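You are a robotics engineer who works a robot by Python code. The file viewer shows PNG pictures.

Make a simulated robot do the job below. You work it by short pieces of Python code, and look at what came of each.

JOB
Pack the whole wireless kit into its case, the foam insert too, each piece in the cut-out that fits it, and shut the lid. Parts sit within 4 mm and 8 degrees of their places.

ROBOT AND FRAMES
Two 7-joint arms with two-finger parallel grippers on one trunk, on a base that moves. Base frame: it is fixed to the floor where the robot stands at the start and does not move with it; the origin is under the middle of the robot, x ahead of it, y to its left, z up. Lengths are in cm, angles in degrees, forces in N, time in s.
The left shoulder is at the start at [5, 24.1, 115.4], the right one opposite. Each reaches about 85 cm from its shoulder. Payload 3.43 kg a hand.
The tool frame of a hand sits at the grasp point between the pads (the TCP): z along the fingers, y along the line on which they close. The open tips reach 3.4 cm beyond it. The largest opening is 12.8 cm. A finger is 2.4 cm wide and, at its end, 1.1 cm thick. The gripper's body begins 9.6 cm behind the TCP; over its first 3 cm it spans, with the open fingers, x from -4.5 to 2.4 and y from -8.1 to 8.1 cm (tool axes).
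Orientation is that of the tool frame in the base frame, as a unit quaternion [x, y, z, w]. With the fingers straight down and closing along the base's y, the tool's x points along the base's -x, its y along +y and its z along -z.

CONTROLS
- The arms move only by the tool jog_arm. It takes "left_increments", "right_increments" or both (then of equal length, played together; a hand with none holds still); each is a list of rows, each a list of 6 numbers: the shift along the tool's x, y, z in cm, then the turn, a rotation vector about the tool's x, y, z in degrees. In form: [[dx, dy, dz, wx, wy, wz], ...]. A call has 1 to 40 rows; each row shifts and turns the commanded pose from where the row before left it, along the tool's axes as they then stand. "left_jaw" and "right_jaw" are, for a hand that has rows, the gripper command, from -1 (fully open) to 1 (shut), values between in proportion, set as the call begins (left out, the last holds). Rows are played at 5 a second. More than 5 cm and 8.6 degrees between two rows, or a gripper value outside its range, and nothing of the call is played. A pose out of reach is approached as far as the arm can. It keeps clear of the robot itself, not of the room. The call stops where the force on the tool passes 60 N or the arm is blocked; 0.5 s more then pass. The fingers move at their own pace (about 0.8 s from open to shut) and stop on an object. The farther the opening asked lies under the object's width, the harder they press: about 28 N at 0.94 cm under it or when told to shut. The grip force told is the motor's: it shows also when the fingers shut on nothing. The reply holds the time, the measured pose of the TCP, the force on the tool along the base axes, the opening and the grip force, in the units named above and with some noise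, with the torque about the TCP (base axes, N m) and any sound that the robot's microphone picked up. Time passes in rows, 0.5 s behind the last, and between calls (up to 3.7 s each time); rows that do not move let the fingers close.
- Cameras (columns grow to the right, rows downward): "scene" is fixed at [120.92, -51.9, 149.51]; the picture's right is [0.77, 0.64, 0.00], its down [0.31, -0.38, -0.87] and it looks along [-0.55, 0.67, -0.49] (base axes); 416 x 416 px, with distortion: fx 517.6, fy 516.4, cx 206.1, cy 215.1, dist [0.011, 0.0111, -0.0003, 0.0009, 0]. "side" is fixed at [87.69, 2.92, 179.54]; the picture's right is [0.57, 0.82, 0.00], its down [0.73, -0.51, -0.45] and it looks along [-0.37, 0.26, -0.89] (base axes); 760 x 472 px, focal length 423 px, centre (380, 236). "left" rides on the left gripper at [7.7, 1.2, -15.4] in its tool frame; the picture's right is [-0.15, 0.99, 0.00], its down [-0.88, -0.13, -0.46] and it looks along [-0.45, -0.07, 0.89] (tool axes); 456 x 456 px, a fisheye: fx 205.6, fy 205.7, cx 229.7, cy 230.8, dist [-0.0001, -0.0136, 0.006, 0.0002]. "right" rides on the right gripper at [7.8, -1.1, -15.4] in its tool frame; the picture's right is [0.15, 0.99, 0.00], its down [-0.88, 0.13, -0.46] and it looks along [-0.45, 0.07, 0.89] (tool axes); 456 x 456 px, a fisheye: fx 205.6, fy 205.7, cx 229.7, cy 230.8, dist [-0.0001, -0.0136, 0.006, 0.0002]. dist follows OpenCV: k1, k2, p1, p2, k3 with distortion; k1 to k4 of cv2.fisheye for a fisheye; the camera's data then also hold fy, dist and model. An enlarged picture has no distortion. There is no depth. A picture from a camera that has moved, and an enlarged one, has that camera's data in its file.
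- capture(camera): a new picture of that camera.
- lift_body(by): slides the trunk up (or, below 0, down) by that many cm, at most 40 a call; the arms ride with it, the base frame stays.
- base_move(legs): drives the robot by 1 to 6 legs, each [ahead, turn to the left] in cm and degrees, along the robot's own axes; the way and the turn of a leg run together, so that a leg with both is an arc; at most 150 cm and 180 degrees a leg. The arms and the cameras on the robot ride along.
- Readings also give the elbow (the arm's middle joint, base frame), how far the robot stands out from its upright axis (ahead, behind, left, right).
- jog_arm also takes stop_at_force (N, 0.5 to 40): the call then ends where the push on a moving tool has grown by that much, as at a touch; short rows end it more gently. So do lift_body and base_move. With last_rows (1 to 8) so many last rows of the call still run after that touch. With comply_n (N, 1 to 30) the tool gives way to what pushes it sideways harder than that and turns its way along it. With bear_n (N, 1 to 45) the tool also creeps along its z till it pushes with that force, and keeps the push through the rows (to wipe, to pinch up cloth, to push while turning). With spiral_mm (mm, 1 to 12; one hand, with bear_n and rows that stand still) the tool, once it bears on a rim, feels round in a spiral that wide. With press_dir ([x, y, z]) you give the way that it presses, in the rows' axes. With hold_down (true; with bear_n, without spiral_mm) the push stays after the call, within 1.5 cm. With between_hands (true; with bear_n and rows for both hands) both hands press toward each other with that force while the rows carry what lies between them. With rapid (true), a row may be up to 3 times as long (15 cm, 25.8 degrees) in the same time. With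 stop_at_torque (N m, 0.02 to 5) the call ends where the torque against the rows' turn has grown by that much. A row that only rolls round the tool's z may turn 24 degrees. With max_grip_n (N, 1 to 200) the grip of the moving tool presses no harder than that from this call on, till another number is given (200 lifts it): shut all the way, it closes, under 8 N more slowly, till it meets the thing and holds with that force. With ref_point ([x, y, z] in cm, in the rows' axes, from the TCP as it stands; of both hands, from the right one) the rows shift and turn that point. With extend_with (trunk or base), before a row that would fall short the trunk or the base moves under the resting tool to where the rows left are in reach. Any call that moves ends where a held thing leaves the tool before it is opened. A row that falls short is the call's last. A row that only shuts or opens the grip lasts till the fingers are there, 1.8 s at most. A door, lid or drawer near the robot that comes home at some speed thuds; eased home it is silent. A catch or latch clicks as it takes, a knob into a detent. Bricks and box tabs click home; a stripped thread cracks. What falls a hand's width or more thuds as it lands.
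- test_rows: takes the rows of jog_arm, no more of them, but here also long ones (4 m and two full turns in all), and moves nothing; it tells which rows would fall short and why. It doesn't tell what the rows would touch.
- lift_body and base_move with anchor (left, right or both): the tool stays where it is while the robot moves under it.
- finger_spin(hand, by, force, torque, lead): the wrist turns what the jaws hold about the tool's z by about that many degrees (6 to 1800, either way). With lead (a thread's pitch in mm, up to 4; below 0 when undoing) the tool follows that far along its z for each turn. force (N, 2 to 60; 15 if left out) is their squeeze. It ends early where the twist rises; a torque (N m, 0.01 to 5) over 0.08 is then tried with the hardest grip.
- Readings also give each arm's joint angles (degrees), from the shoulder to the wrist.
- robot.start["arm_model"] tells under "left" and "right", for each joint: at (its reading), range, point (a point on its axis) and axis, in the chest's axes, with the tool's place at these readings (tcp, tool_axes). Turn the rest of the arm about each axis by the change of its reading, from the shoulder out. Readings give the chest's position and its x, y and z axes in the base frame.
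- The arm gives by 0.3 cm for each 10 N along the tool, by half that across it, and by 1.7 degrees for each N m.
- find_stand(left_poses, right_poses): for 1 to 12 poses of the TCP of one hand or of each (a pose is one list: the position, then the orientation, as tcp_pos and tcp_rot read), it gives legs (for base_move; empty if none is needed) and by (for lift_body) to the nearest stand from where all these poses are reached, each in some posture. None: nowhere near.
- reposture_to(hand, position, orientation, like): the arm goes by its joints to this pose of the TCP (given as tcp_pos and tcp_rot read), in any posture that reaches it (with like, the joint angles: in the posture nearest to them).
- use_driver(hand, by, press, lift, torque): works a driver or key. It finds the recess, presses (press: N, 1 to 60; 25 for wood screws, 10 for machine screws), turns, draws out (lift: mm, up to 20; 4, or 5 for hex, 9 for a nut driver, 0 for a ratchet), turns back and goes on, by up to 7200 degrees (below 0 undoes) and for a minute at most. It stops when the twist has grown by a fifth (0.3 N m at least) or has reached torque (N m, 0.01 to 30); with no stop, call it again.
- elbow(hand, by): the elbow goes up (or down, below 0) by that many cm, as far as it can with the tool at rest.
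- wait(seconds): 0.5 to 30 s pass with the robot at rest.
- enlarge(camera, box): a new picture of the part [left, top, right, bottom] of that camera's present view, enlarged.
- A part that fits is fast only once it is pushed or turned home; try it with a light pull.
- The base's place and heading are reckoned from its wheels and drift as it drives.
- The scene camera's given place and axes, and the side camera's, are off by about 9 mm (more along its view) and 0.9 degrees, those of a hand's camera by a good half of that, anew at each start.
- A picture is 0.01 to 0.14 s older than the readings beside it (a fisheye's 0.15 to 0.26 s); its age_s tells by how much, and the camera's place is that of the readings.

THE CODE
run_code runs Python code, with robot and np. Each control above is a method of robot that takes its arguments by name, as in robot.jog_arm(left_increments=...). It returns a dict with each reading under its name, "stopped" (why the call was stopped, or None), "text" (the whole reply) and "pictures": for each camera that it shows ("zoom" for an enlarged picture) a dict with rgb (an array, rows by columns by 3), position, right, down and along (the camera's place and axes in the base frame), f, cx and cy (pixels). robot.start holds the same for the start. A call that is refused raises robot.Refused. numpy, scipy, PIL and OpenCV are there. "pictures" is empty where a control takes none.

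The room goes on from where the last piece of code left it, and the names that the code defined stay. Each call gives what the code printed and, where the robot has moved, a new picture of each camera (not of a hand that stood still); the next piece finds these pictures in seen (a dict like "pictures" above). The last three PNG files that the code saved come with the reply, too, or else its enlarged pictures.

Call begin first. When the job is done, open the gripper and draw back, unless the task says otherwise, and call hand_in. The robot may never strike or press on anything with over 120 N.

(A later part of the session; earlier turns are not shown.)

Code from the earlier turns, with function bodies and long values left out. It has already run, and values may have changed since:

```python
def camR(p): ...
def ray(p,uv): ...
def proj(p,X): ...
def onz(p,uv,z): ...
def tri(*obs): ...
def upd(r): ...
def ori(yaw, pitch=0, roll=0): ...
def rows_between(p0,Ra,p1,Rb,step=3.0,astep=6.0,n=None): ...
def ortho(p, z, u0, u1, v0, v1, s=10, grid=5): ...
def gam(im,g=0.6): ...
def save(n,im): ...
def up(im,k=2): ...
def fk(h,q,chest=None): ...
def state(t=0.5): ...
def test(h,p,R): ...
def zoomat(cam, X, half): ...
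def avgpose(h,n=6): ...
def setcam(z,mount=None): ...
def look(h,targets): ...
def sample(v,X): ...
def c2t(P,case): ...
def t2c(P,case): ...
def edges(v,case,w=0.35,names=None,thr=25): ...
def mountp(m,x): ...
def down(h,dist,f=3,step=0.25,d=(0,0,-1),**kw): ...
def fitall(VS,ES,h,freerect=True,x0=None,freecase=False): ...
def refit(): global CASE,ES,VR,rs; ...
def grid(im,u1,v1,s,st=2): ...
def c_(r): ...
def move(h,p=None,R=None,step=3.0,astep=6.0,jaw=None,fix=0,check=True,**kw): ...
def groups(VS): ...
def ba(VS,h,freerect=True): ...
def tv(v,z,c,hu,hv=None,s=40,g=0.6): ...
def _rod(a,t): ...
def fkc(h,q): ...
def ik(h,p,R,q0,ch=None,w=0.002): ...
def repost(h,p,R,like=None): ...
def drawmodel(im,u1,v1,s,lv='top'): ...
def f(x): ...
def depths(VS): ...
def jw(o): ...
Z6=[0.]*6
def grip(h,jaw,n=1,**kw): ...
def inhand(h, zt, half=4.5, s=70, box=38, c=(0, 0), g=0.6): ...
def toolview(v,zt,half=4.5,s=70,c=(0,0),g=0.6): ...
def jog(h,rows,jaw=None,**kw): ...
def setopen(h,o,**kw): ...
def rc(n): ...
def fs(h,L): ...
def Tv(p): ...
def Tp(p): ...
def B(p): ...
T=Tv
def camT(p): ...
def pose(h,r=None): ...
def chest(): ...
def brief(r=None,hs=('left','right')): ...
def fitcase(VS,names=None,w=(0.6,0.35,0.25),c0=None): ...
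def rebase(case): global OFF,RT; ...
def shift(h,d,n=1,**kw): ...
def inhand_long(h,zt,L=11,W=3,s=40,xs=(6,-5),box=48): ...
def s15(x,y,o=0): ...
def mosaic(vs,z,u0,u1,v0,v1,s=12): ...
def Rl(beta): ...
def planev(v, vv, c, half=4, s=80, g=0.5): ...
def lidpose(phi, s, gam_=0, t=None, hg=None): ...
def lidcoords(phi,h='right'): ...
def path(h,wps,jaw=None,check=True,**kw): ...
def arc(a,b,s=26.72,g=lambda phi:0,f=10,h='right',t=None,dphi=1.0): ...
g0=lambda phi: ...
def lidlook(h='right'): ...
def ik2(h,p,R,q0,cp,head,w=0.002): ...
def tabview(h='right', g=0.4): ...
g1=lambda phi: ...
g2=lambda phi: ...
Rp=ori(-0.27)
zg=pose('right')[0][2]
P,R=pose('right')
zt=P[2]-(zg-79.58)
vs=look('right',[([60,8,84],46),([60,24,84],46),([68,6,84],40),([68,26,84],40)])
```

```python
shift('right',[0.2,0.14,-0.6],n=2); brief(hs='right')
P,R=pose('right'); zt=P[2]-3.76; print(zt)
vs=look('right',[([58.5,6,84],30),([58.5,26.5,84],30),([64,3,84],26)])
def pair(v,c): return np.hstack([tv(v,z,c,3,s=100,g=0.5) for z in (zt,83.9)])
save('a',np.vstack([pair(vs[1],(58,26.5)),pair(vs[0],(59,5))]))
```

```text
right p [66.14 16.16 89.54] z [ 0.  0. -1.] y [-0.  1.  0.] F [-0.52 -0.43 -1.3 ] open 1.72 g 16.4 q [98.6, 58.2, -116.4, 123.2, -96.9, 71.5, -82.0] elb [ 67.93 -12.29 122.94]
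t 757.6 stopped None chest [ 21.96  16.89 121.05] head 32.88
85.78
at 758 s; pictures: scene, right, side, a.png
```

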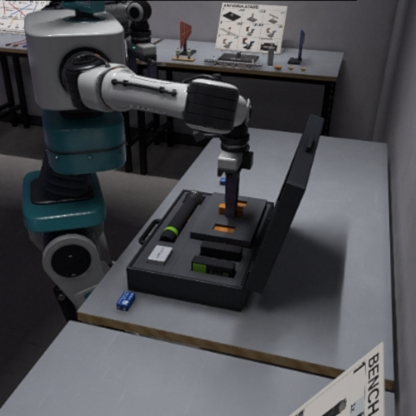

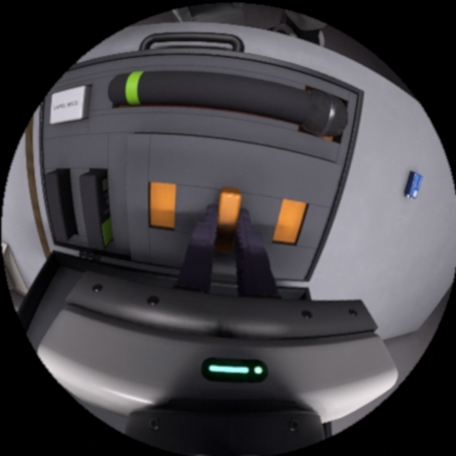

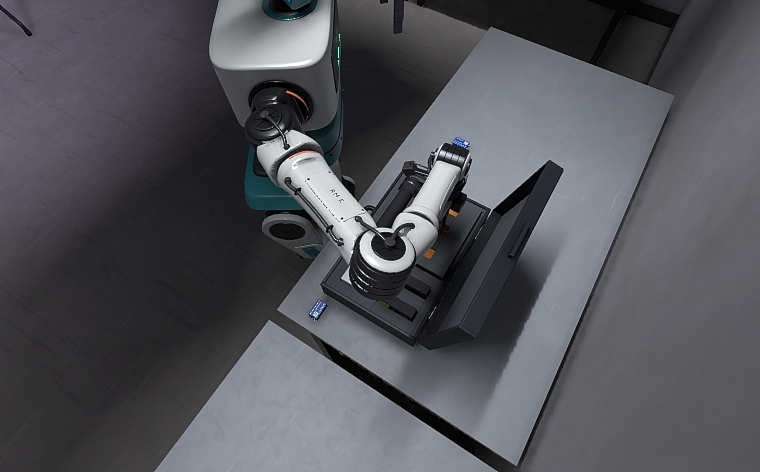

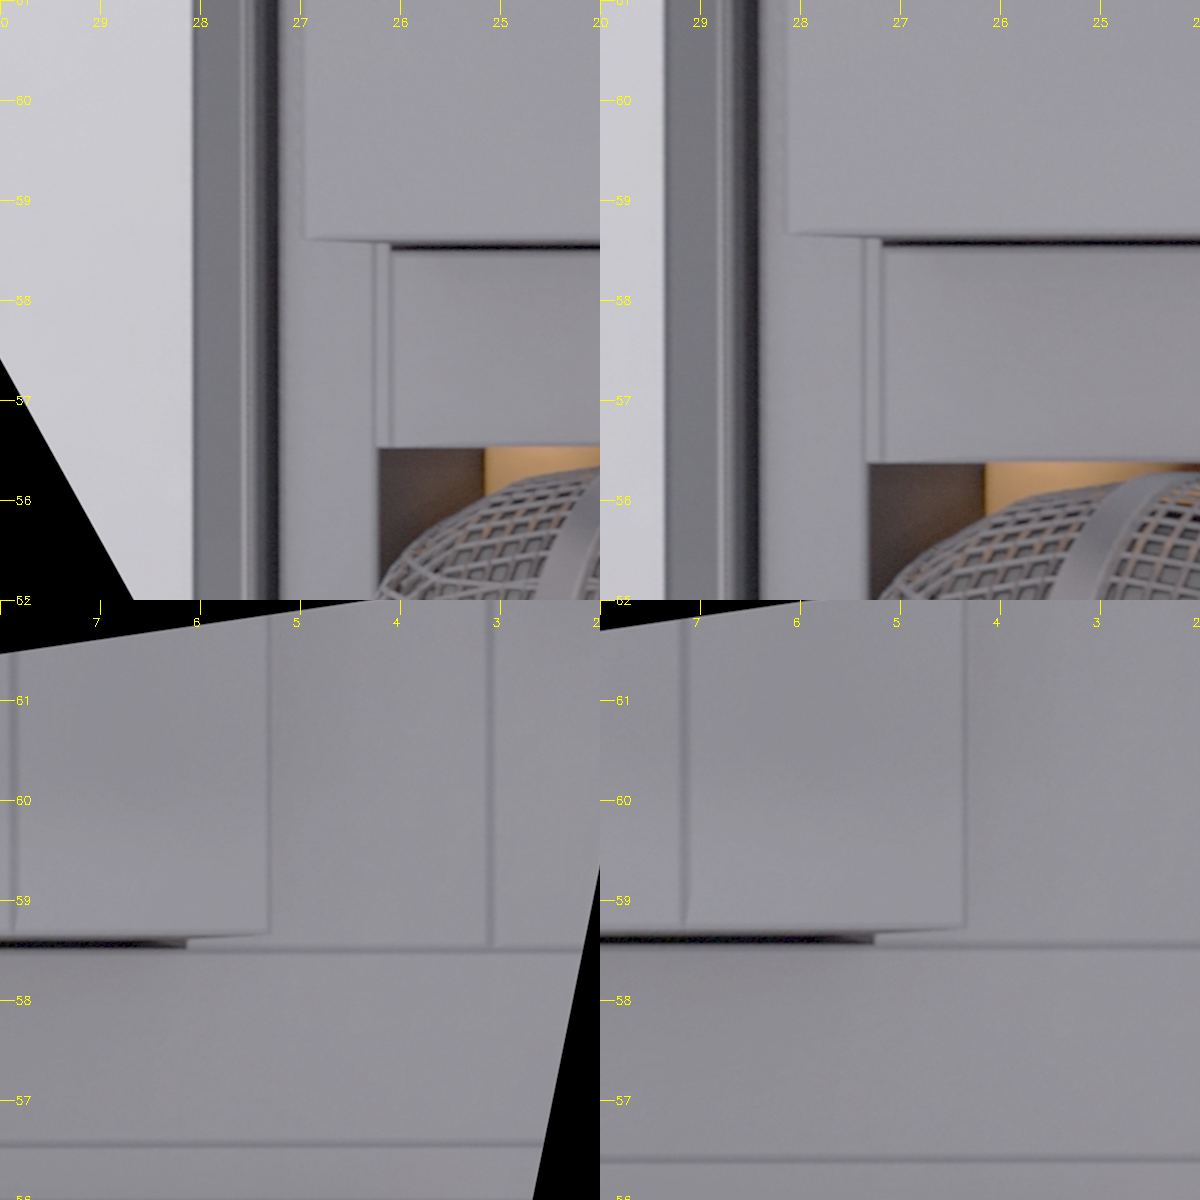

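```python
shift('right',[0.06,0.09,0])
r=down('right',2.6,f=3,step=0.12); brief(hs='right'); print(T(r['right_moment']))
for i in range(2):
    r=jog('right',[[0,0,0.06,0,0,0],Z6,Z6,Z6]); print(pose('right')[0],T(r['right_mean force']),T(r['right_moment']))
if pose('right')[0][2]<87.95:
    shift('right',[0,0,0.1]); setopen('right',2.8)
    move('right',pose('right')[0]+[0,0,3],step=1); move('right',[67.5,16.2,98],step=2,jaw=-1)
    VI=look('right',[([66,9.5,84],56),([66,23,84],56)])
    save('a',grid(gam(mosaic(VI,83.9,57,75,3,29,s=48),0.55),75,29,48,1))
    zc=zoomat('scene',[65,12,84],48); save('b',up(gam(zc['rgb'])))
```

```text
right p [66.15 16.4  87.9 ] z [-0.  0. -1.] y [0. 1. 0.] F [0.48 0.34 0.7 ] open 1.72 g 16.4 q [96.4, 57.1, -116.9, 121.8, -98.7, 69.9, -81.6] elb [ 68.37 -11.9  122.05]
t 762.4 stopped stopped in row 16 (right hand): the force on the tool changed by as much as was asked; the commanded pose now lies on the row's line, as far along as the tool got chest [ 21.95  16.89 121.04] head 32.88
[ 0.05 -0.03 -0.02]
[66.16 16.39 87.9 ] [ 0.    0.15 -0.09] [ 0.02  0.01 -0.04]
[66.15 16.41 87.9 ] [ 0.04 -0.53  2.45] [ 0.05  0.13 -0.02]
ask 2.8 open 2.83 g 0.1 F [0.09 0.06 0.08] p [66.2  16.32 88.02]
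at 769 s; pictures: scene, right, side, a.png, b.png
```

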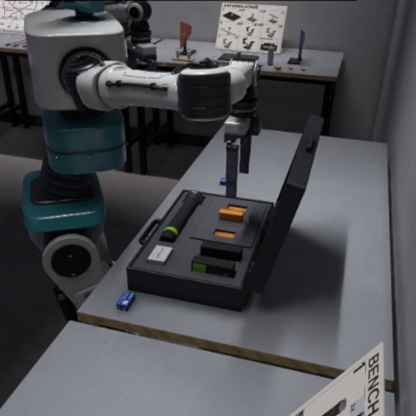

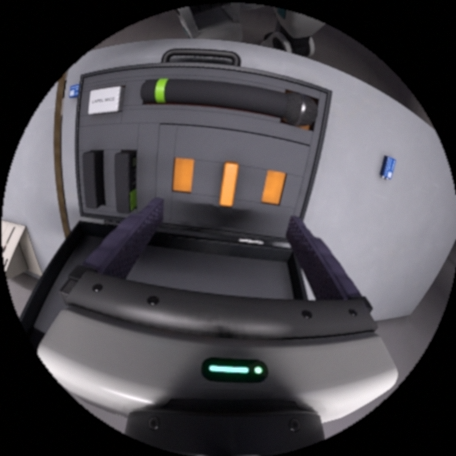

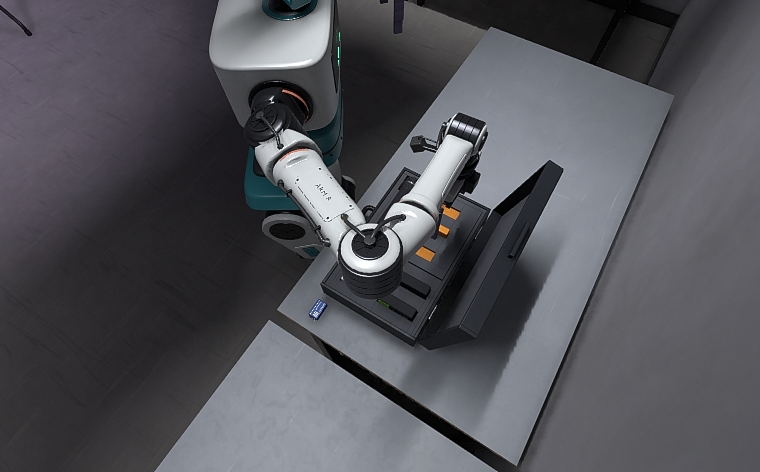

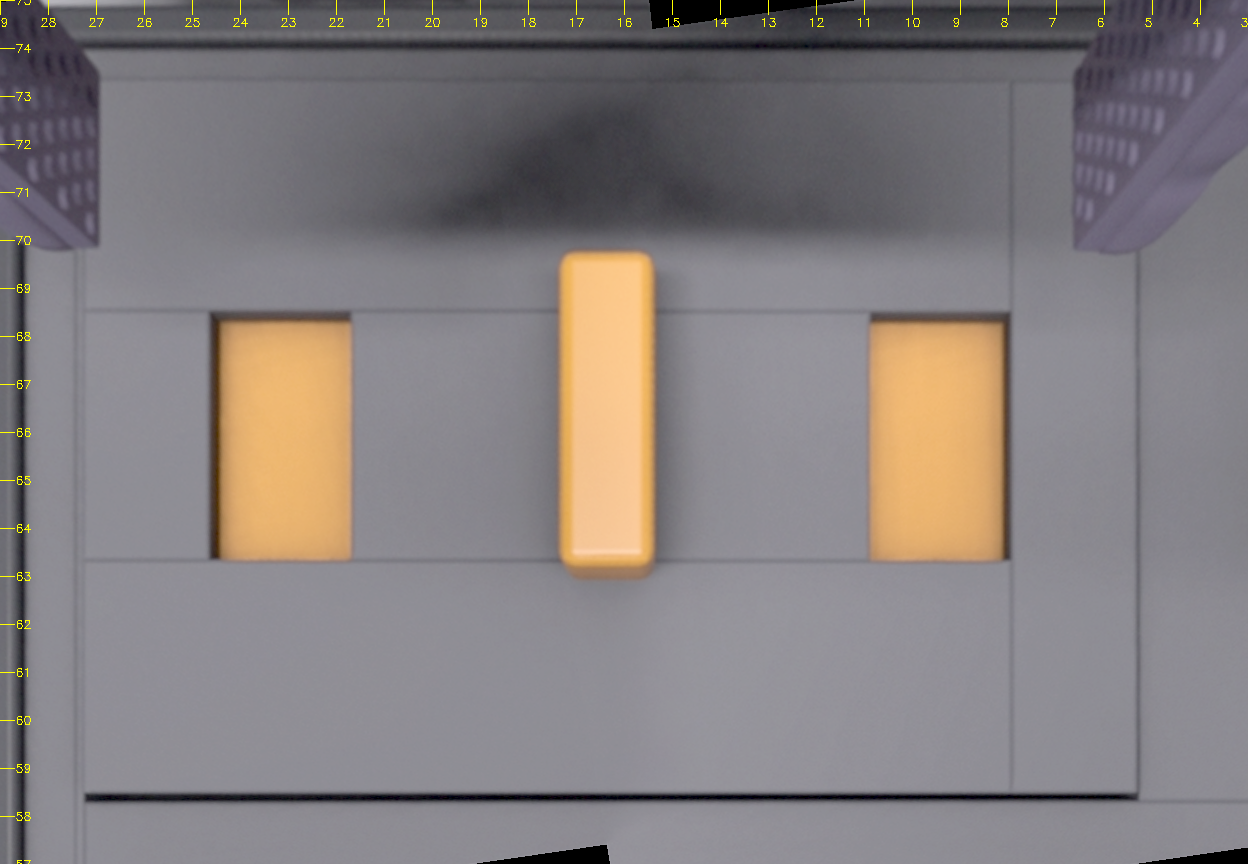

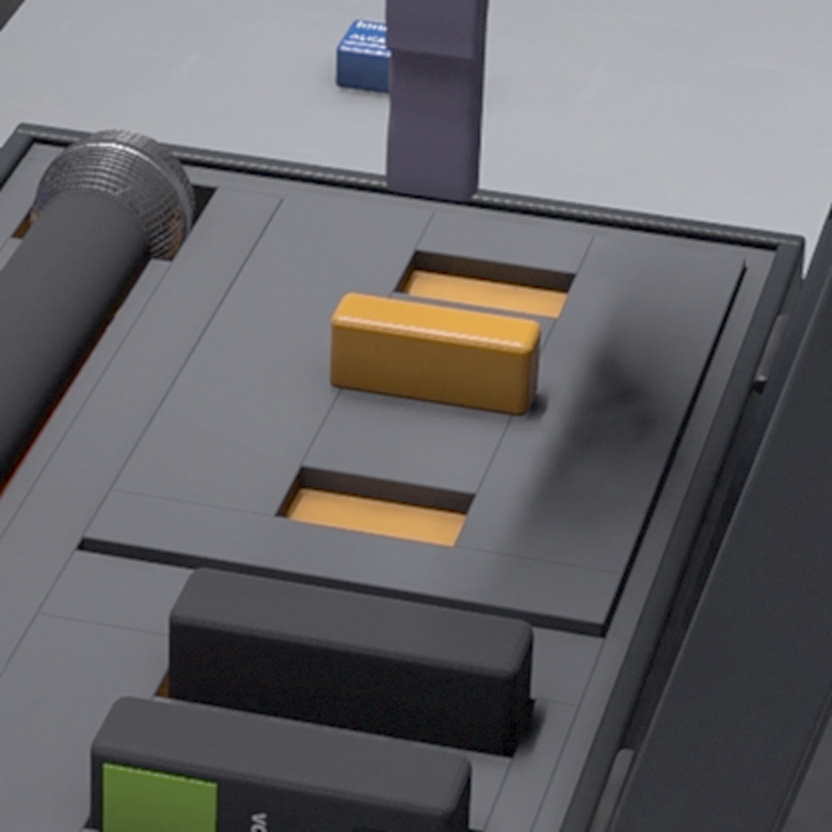

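```python
move('right',[61,34,97],ori(0),jaw=jw(6)); move('right',[58.5,48,91],ori(0)); brief(hs='right')
K5=look('right',[([57.5,48.5,79.6],30)])
save('a',tv(K5[0],79.65,(57.5,48.5),4,s=90))
```

```text
right p [58.52 48.16 91.13] z [ 0. -0. -1.] y [ 0.  1. -0.] F [-0.25 -0.33  0.  ] open 5.99 g 0.0 q [92.0, -3.4, -105.7, 67.8, -82.0, 76.4, -77.0] elb [ 63.21  19.53 121.64]
t 772.2 stopped None chest [ 22.    16.89 120.93] head 32.88
at 773 s; pictures: scene, right, side, a.png
```

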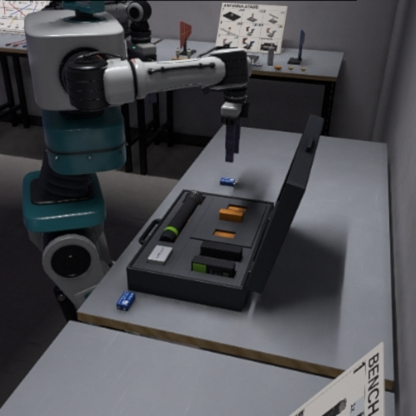

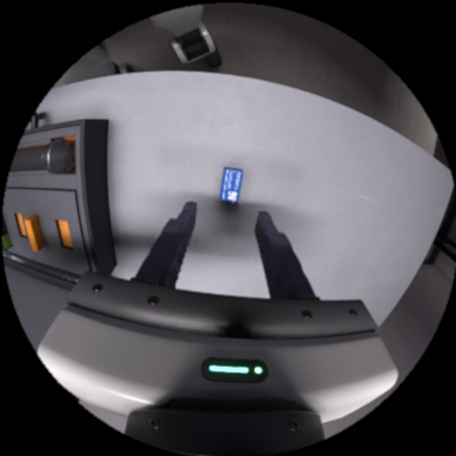

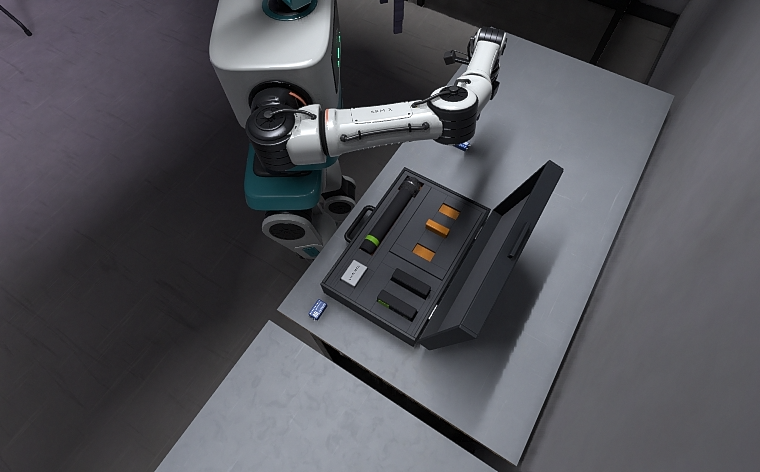

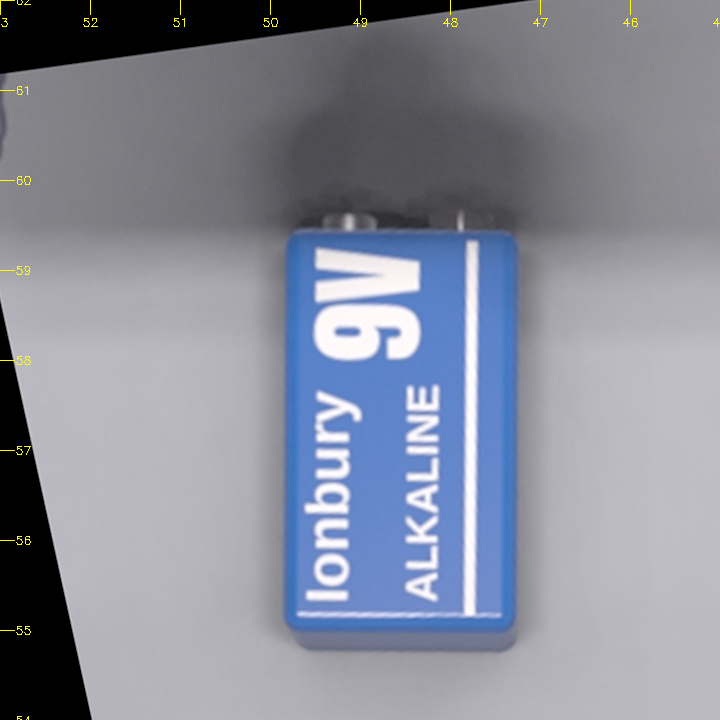

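```python
Rp=ori(-0.3)
move('right',[57.37,48.55,85],Rp,jaw=jw(4.4),step=2); move('right',[57.37,48.55,81.95],Rp,step=1,fix=1,stop_at_force=5); print(pose('right')[0])
for o in (3.5,2.95,2.55,2.15): setopen('right',o)
zg=pose('right')[0][2]
move('right',pose('right')[0]+[0,0,2],step=0.6); move('right',[59,46,94],step=2)
im,v=inhand('right',zg-79.65,4,s=80,box=36); save('b',im)
move('right',[65.9,23.05,94],ori(0),step=2); move('right',[65.9,23.05,89.0],ori(0),step=1,fix=1,stop_at_force=4); brief(hs='right')
P,R=pose('right'); v=look('right',[([64.5,23.05,84.3],34)])[0]
save('a',np.hstack([tv(v,z,(65,23),3.5,s=90,g=0.55) for z in (84.3,P[2]-(zg-78))]))
```

```text
[57.44 48.43 81.96]
ask 3.5 open 3.48 g 0.2 F [-0.11 -0.19 -0.01] p [57.41 48.43 81.96]
ask 2.95 open 2.97 g 0.1 F [-0.25 -0.42  0.16] p [57.42 48.43 81.96]
ask 2.55 open 2.49 g 25.5 F [0.26 0.11 0.15] p [57.4  48.48 81.94]
ask 2.15 open 2.53 g 12.1 F [-0.01  0.25  0.06] p [57.4  48.48 81.94]
right p [65.82 22.88 89.04] z [-0.01  0.   -1.  ] y [0. 1. 0.] F [-0.2  -0.46 -0.5 ] open 2.53 g 12.8 q [95.4, 45.0, -113.0, 114.2, -94.3, 70.5, -77.9] elb [ 70.17  -5.16 122.63]
t 790.1 stopped None chest [ 21.93  16.73 121.27] head 32.88
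at 791 s; pictures: scene, right, side, b.png, a.png
```

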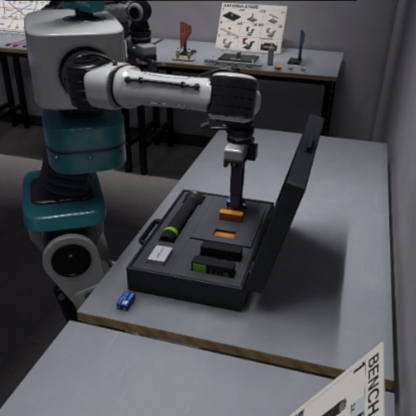

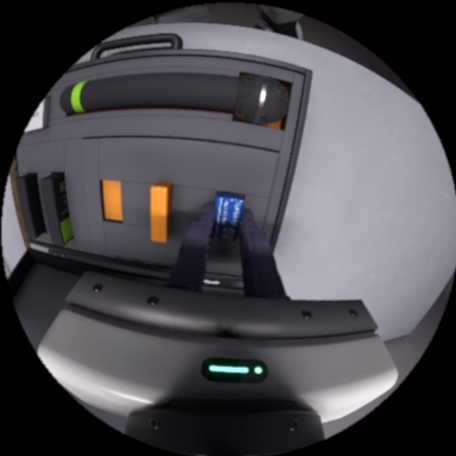

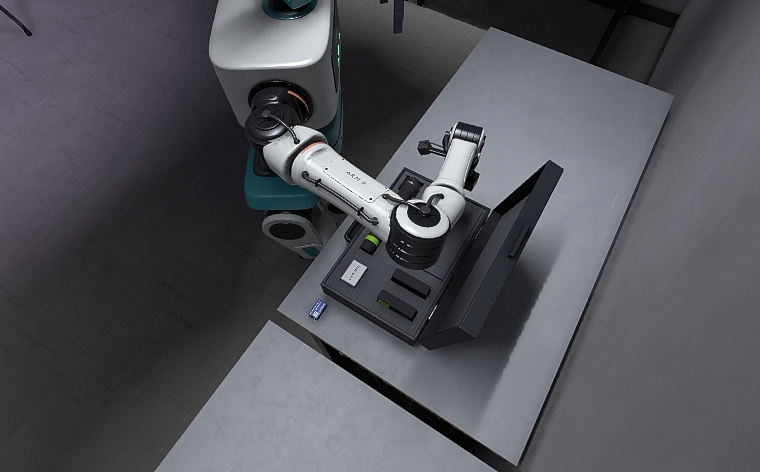

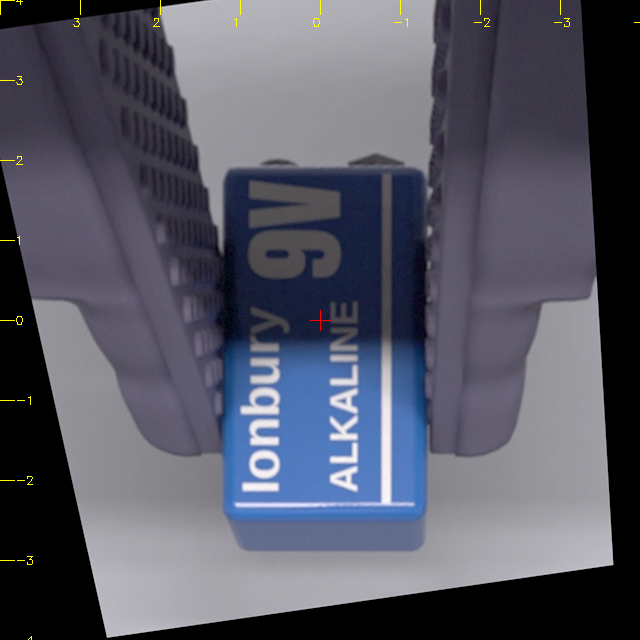

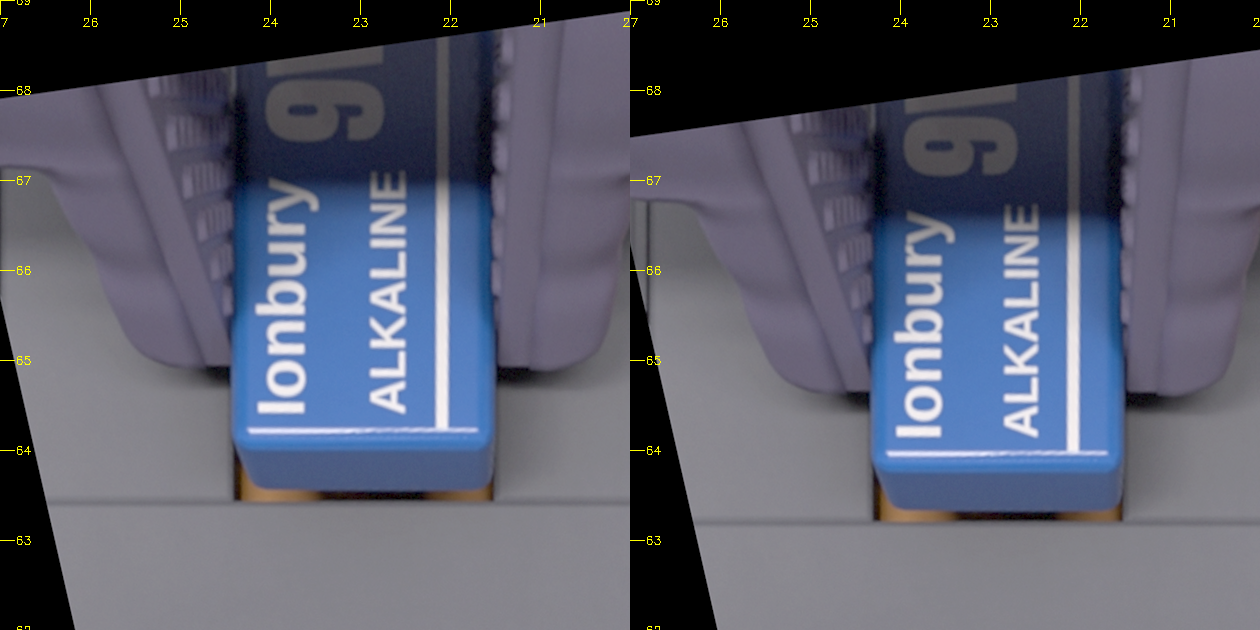

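```python
shift('right',[0.3,0.14,0])
r=down('right',1.9,f=3,step=0.12); brief(hs='right')
if pose('right')[0][2]<87.95:
    shift('right',[0,0,0.06]); setopen('right',3.3)
    move('right',pose('right')[0]+[0,0,2.5],step=0.8); move('right',[68,22,96],step=2,jaw=jw(8))
    v=look('right',[([65.9,23.05,84.5],32)])[0]
    save('b',np.hstack([tv(v,z,(66,23),3.5,s=90,g=0.55) for z in (84.3,85.25)]))
    move('right',[68,6,98],ori(-30))
    r=upd(robot.base_move(legs=[[0,-3],[-5,0]])); brief(hs='right')
    for p in ([51,-17,93],[50.8,-15.3,82]): print(test('right',p,ori(-90))['text'])
```

```text
right p [66.18 23.26 87.8 ] z [-0.    0.01 -1.  ] y [0.   1.   0.01] F [-0.02  0.45  0.7 ] open 2.53 g 12.8 q [93.8, 44.3, -113.4, 112.7, -95.5, 69.5, -78.2] elb [ 70.12  -4.91 121.83]
t 794.1 stopped stopped in row 13 (right hand): the force on the tool changed by as much as was asked; the commanded pose now lies on the row's line, as far along as the tool got chest [ 21.92  16.74 121.26] head 32.88
ask 3.3 open 3.35 g 0.2 F [ 0.17 -0.13  0.02] p [66.11 23.17 87.95]
right p [62.93  1.02 98.09] z [ 0. -0. -1.] y [0.54 0.84 0.  ] F [ 0.13 -0.93 -0.2 ] open 7.99 g 0.1 q [108.7, 82.8, -108.6, 130.0, -88.4, 88.6, -70.4] elb [ 54.29 -27.87 122.41]
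t 802.2 stopped None chest [ 17.61  14.31 121.15] head 29.58
right hand would fall short: row 6 (row 6: joint 4 at its end (1 is at the shoulder); short by 1.9 cm and 5.0 degrees; the last pose is in reach with the trunk moved by -15.0 cm; with extend_with the robot looks for a place from which the rows are in reach)
every row is in reach
at 802 s; pictures: scene, right, left, side, b.png
```

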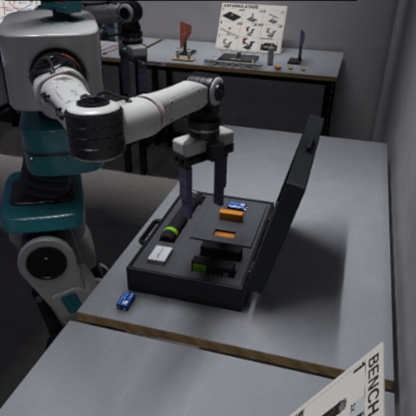

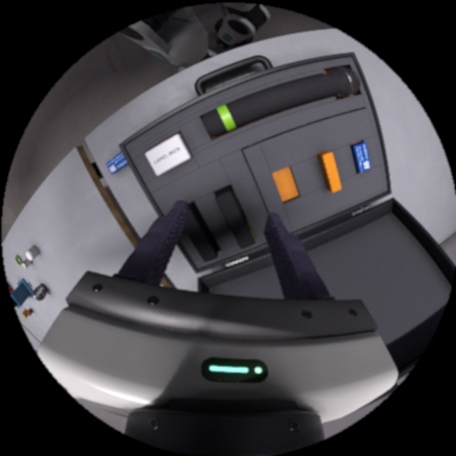

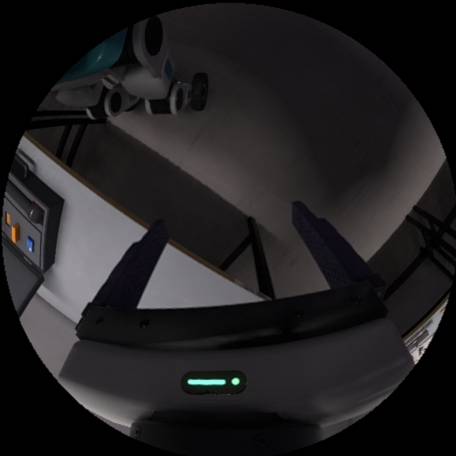

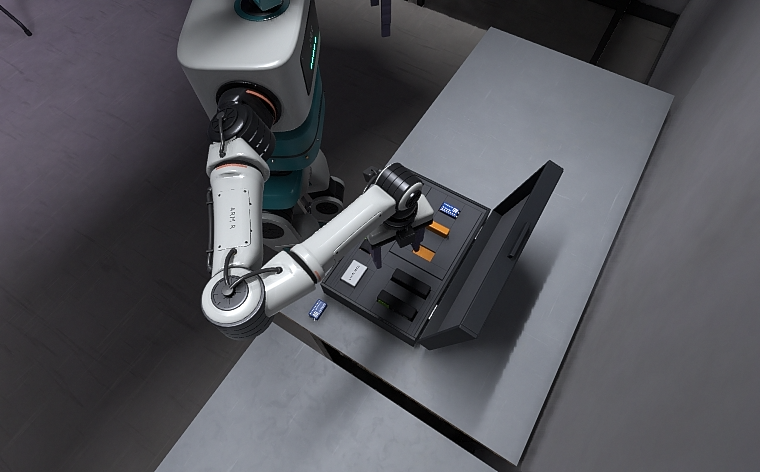

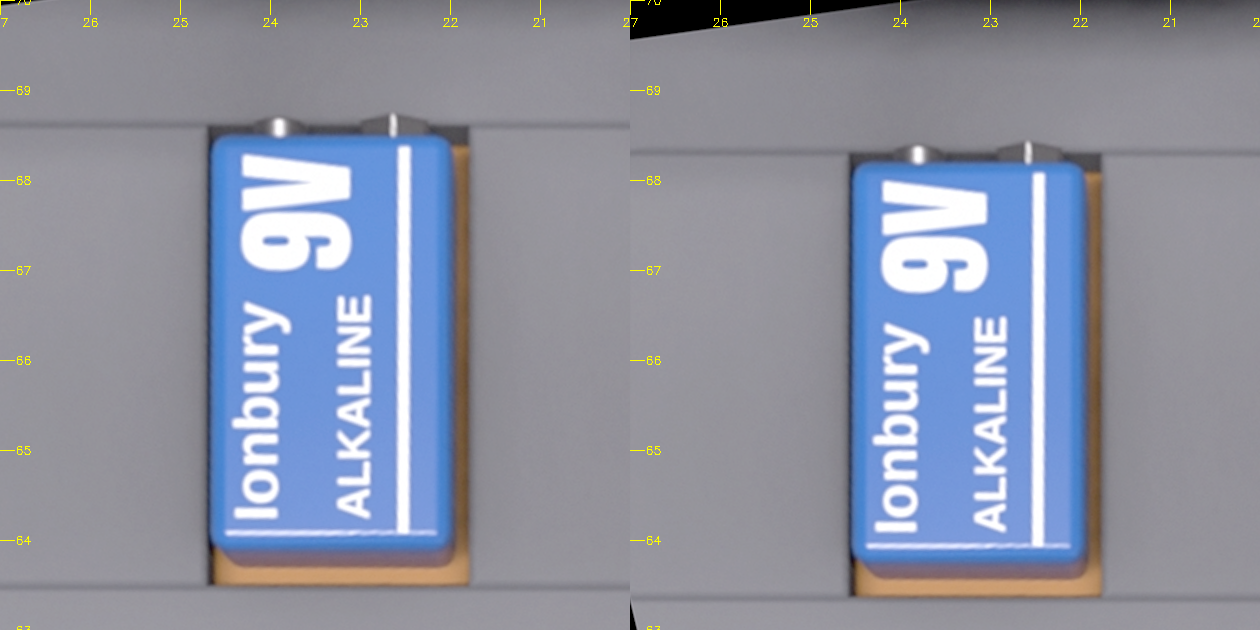

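```python
r=upd(robot.base_move(legs=[[0,-15]])); brief(hs='right')
move('right',[54,-16,96],ori(-90),jaw=jw(6)); move('right',[51,-17,91],ori(-90)); brief(hs='right')
K5=look('right',[([50.8,-15.3,79.6],30)])
save('a',tv(K5[0],79.65,(50.8,-15.3),4,s=90))
```

```text
right p [ 57.96 -10.26  98.12] z [ 0. -0. -1.] y [0.74 0.67 0.  ] F [0.26 0.1  0.1 ] open 7.99 g 0.0 q [108.7, 82.9, -108.5, 130.1, -88.4, 88.6, -70.4] elb [ 42.13 -35.59 122.31]
t 803.6 stopped None chest [ 17.58  14.39 121.05] head 14.58
right p [ 50.91 -16.97  90.99] z [ 0.  0. -1.] y [1. 0. 0.] F [ 0.05 -0.13  0.  ] open 5.98 g 0.0 q [99.5, 105.6, -114.2, 139.3, -103.1, 82.2, -40.0] elb [ 30.27 -38.7  118.88]
t 806.5 stopped None chest [ 17.73  14.36 121.04] head 14.58
at 807 s; pictures: scene, right, left, side, a.png
```

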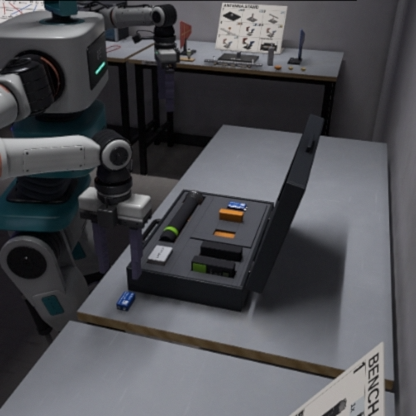

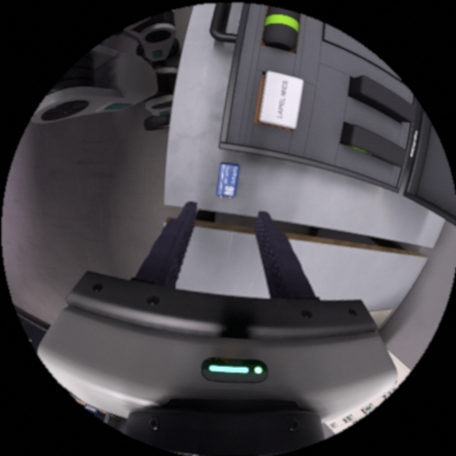

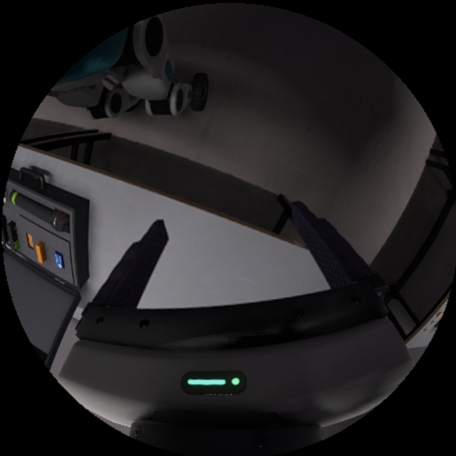

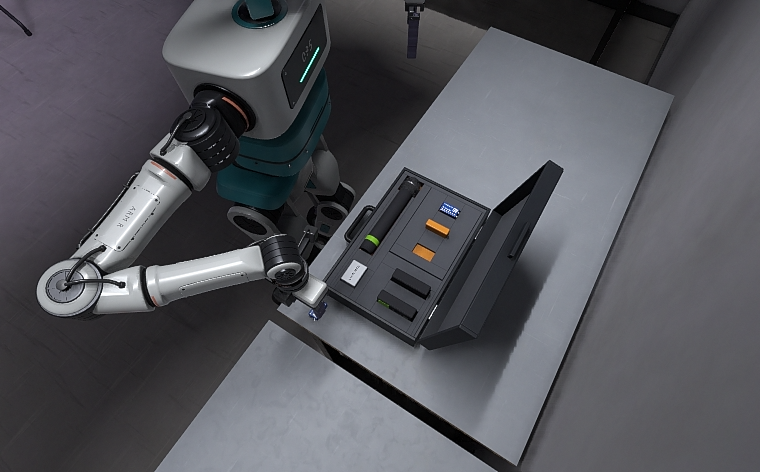

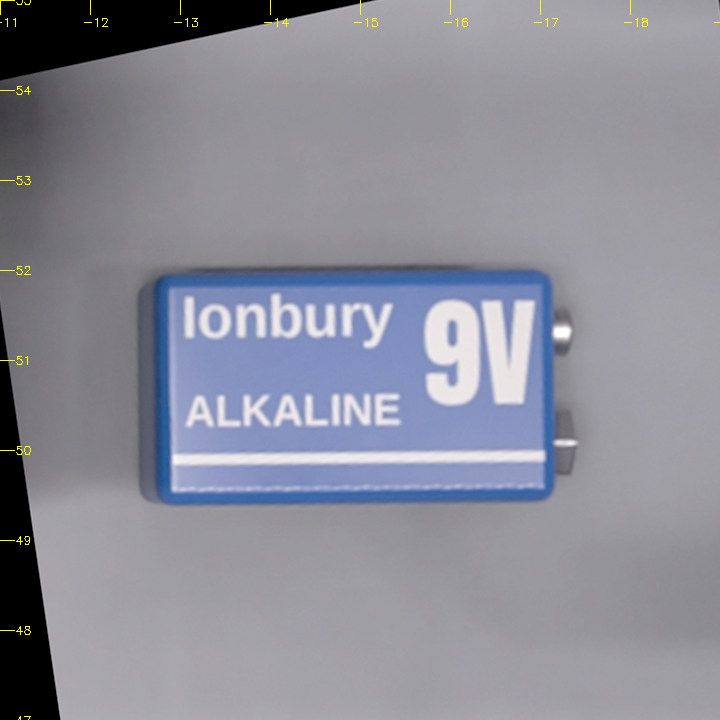

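```python
Rp=ori(-89.4)
move('right',[50.7,-15.1,86],Rp,jaw=jw(4.4),step=2); move('right',[50.7,-15.1,82.0],Rp,step=1,fix=1,stop_at_force=5); print(pose('right')[0])
for o in (3.5,2.95,2.6,2.15): setopen('right',o)
zg=pose('right')[0][2]
move('right',pose('right')[0]+[0,0,2],step=0.6); move('right',[53,-16,94.5],step=2)
im,v=inhand('right',zg-79.65,4,s=80,box=36); save('b',im)
move('right',[65.9,9.5,94.5],ori(0),step=2); move('right',[66.0,9.5,89.0],ori(0),step=1,fix=1,stop_at_force=4); brief(hs='right')
P,R=pose('right'); v=look('right',[([64.5,9.5,84.3],34)])[0]
save('a',np.hstack([tv(v,z,(65,9.5),3.5,s=90,g=0.55) for z in (84.3,P[2]-(zg-78))]))
```

```text
[ 50.6  -15.18  81.87]
ask 3.5 open 3.49 g 0.0 F [-0.24 -0.18 -0.12] p [ 50.6  -15.18  81.87]
ask 2.95 open 2.97 g 0.1 F [-0.08  0.23 -0.03] p [ 50.6  -15.17  81.87]
ask 2.6 open 2.62 g 0.6 F [-0.03  0.43  0.03] p [ 50.6  -15.18  81.87]
ask 2.15 open 2.56 g 12.4 F [ 0.18 -0.09 -0.16] p [ 50.6  -15.18  81.87]
right p [65.97  9.47 89.  ] z [-0. -0. -1.] y [ 0.  1. -0.] F [ 0.86 -0.27 -0.8 ] open 2.56 g 12.1 q [89.5, 38.6, -105.0, 100.9, -93.4, 75.1, -102.2] elb [ 58.02 -18.25 120.89]
t 824.5 stopped None chest [ 17.68  14.44 121.23] head 14.58
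at 825 s; pictures: scene, right, side, b.png, a.png
```

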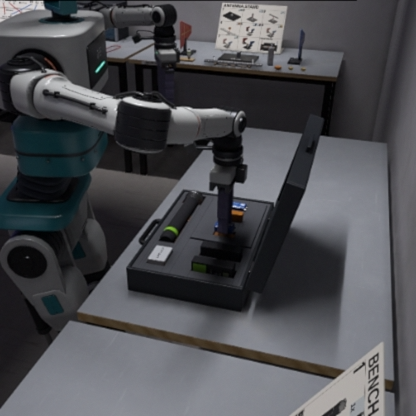

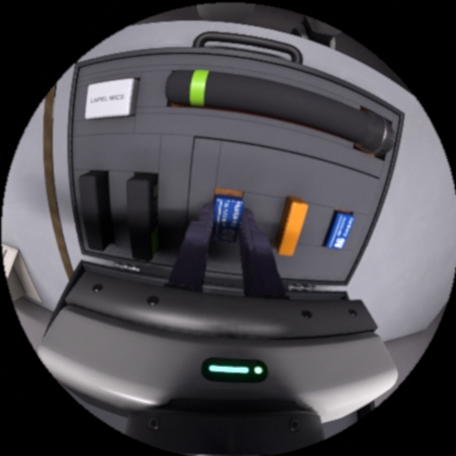

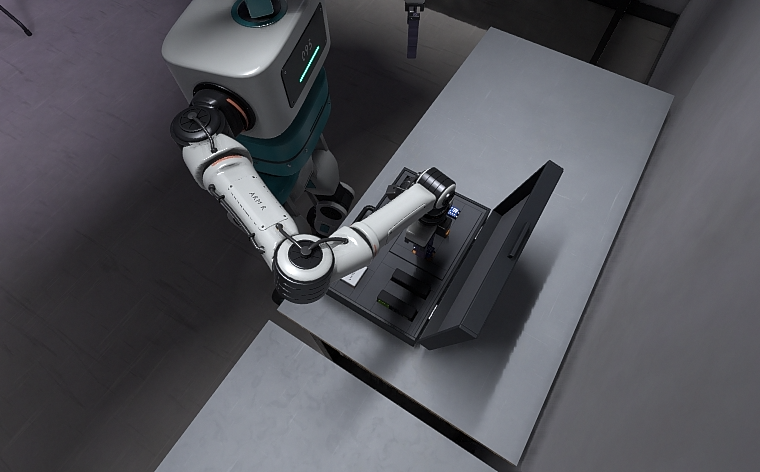

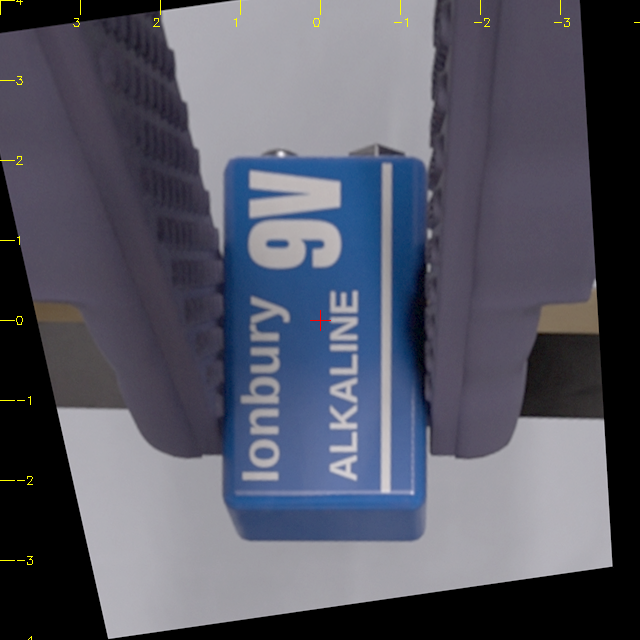

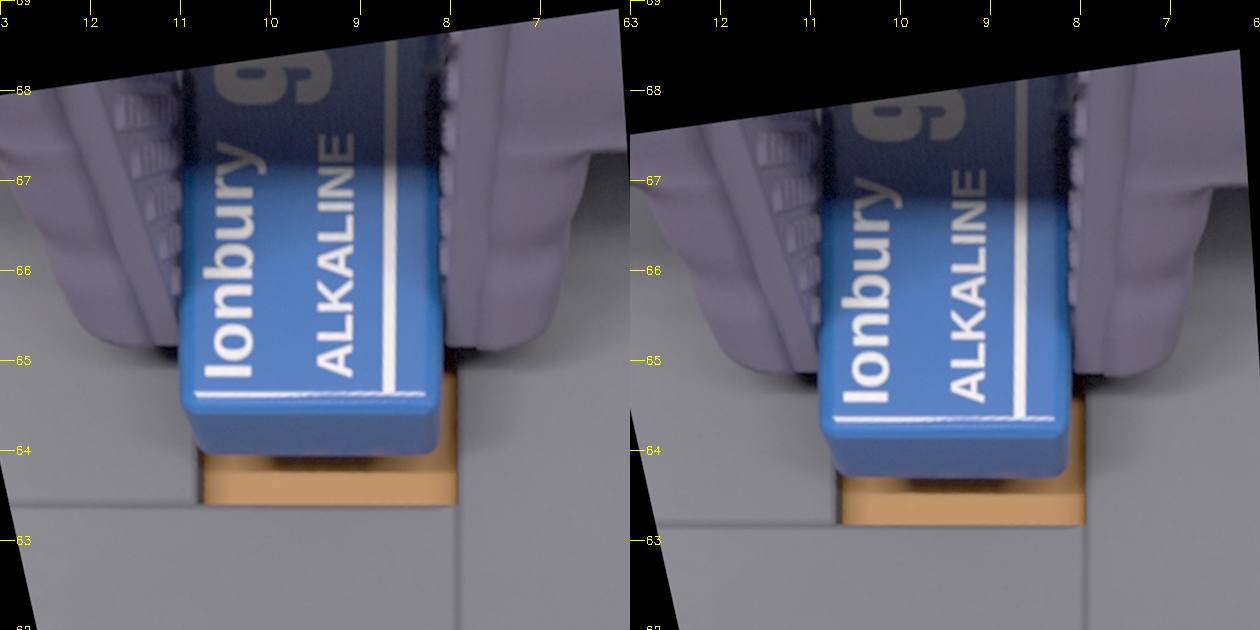

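```python
shift('right',[-0.09,-0.04,0])
r=down('right',1.9,f=3,step=0.12); brief(hs='right')
if pose('right')[0][2]<87.98:
    shift('right',[0,0,0.06]); setopen('right',3.3)
    move('right',pose('right')[0]+[0,0,2.5],step=0.8); move('right',[67,9,100],step=2,jaw=-1)
    move('right',[66,9,108],ori(0))
    VF=look('right',[([56,0,84],46),([56,19,84],46),([68,0,84],46),([68,19,84],46),([62,9,84],46)])
    save('a',grid(gam(mosaic(VF,84.2,46,78,-13,32,s=28),0.55),78,32,28,2))
    move('right',[54,-12,104],ori(-45))
    zs=zoomat('side',[62,9,84],100); save('b',gam(zs['rgb'],0.55))
    zc=zoomat('scene',[62,9,84],75); save('c',up(gam(zc['rgb'],0.55)))
```

```text
right p [65.93  9.38 87.85] z [-0. -0. -1.] y [ 0.  1. -0.] F [-1.23  0.44  0.1 ] open 2.56 g 12.5 q [88.1, 38.4, -105.6, 100.5, -94.7, 73.9, -102.0] elb [ 57.62 -18.14 119.98]
t 828.6 stopped stopped in row 13 (right hand): the force on the tool changed by as much as was asked; the commanded pose now lies on the row's line, as far along as the tool got chest [ 17.67  14.44 121.23] head 14.58
ask 3.3 open 3.35 g 0.1 F [-0.08 -0.11  0.27] p [65.94  9.39 87.86]
at 837 s; pictures: scene, right, side, a.png, b.png, c.png
```

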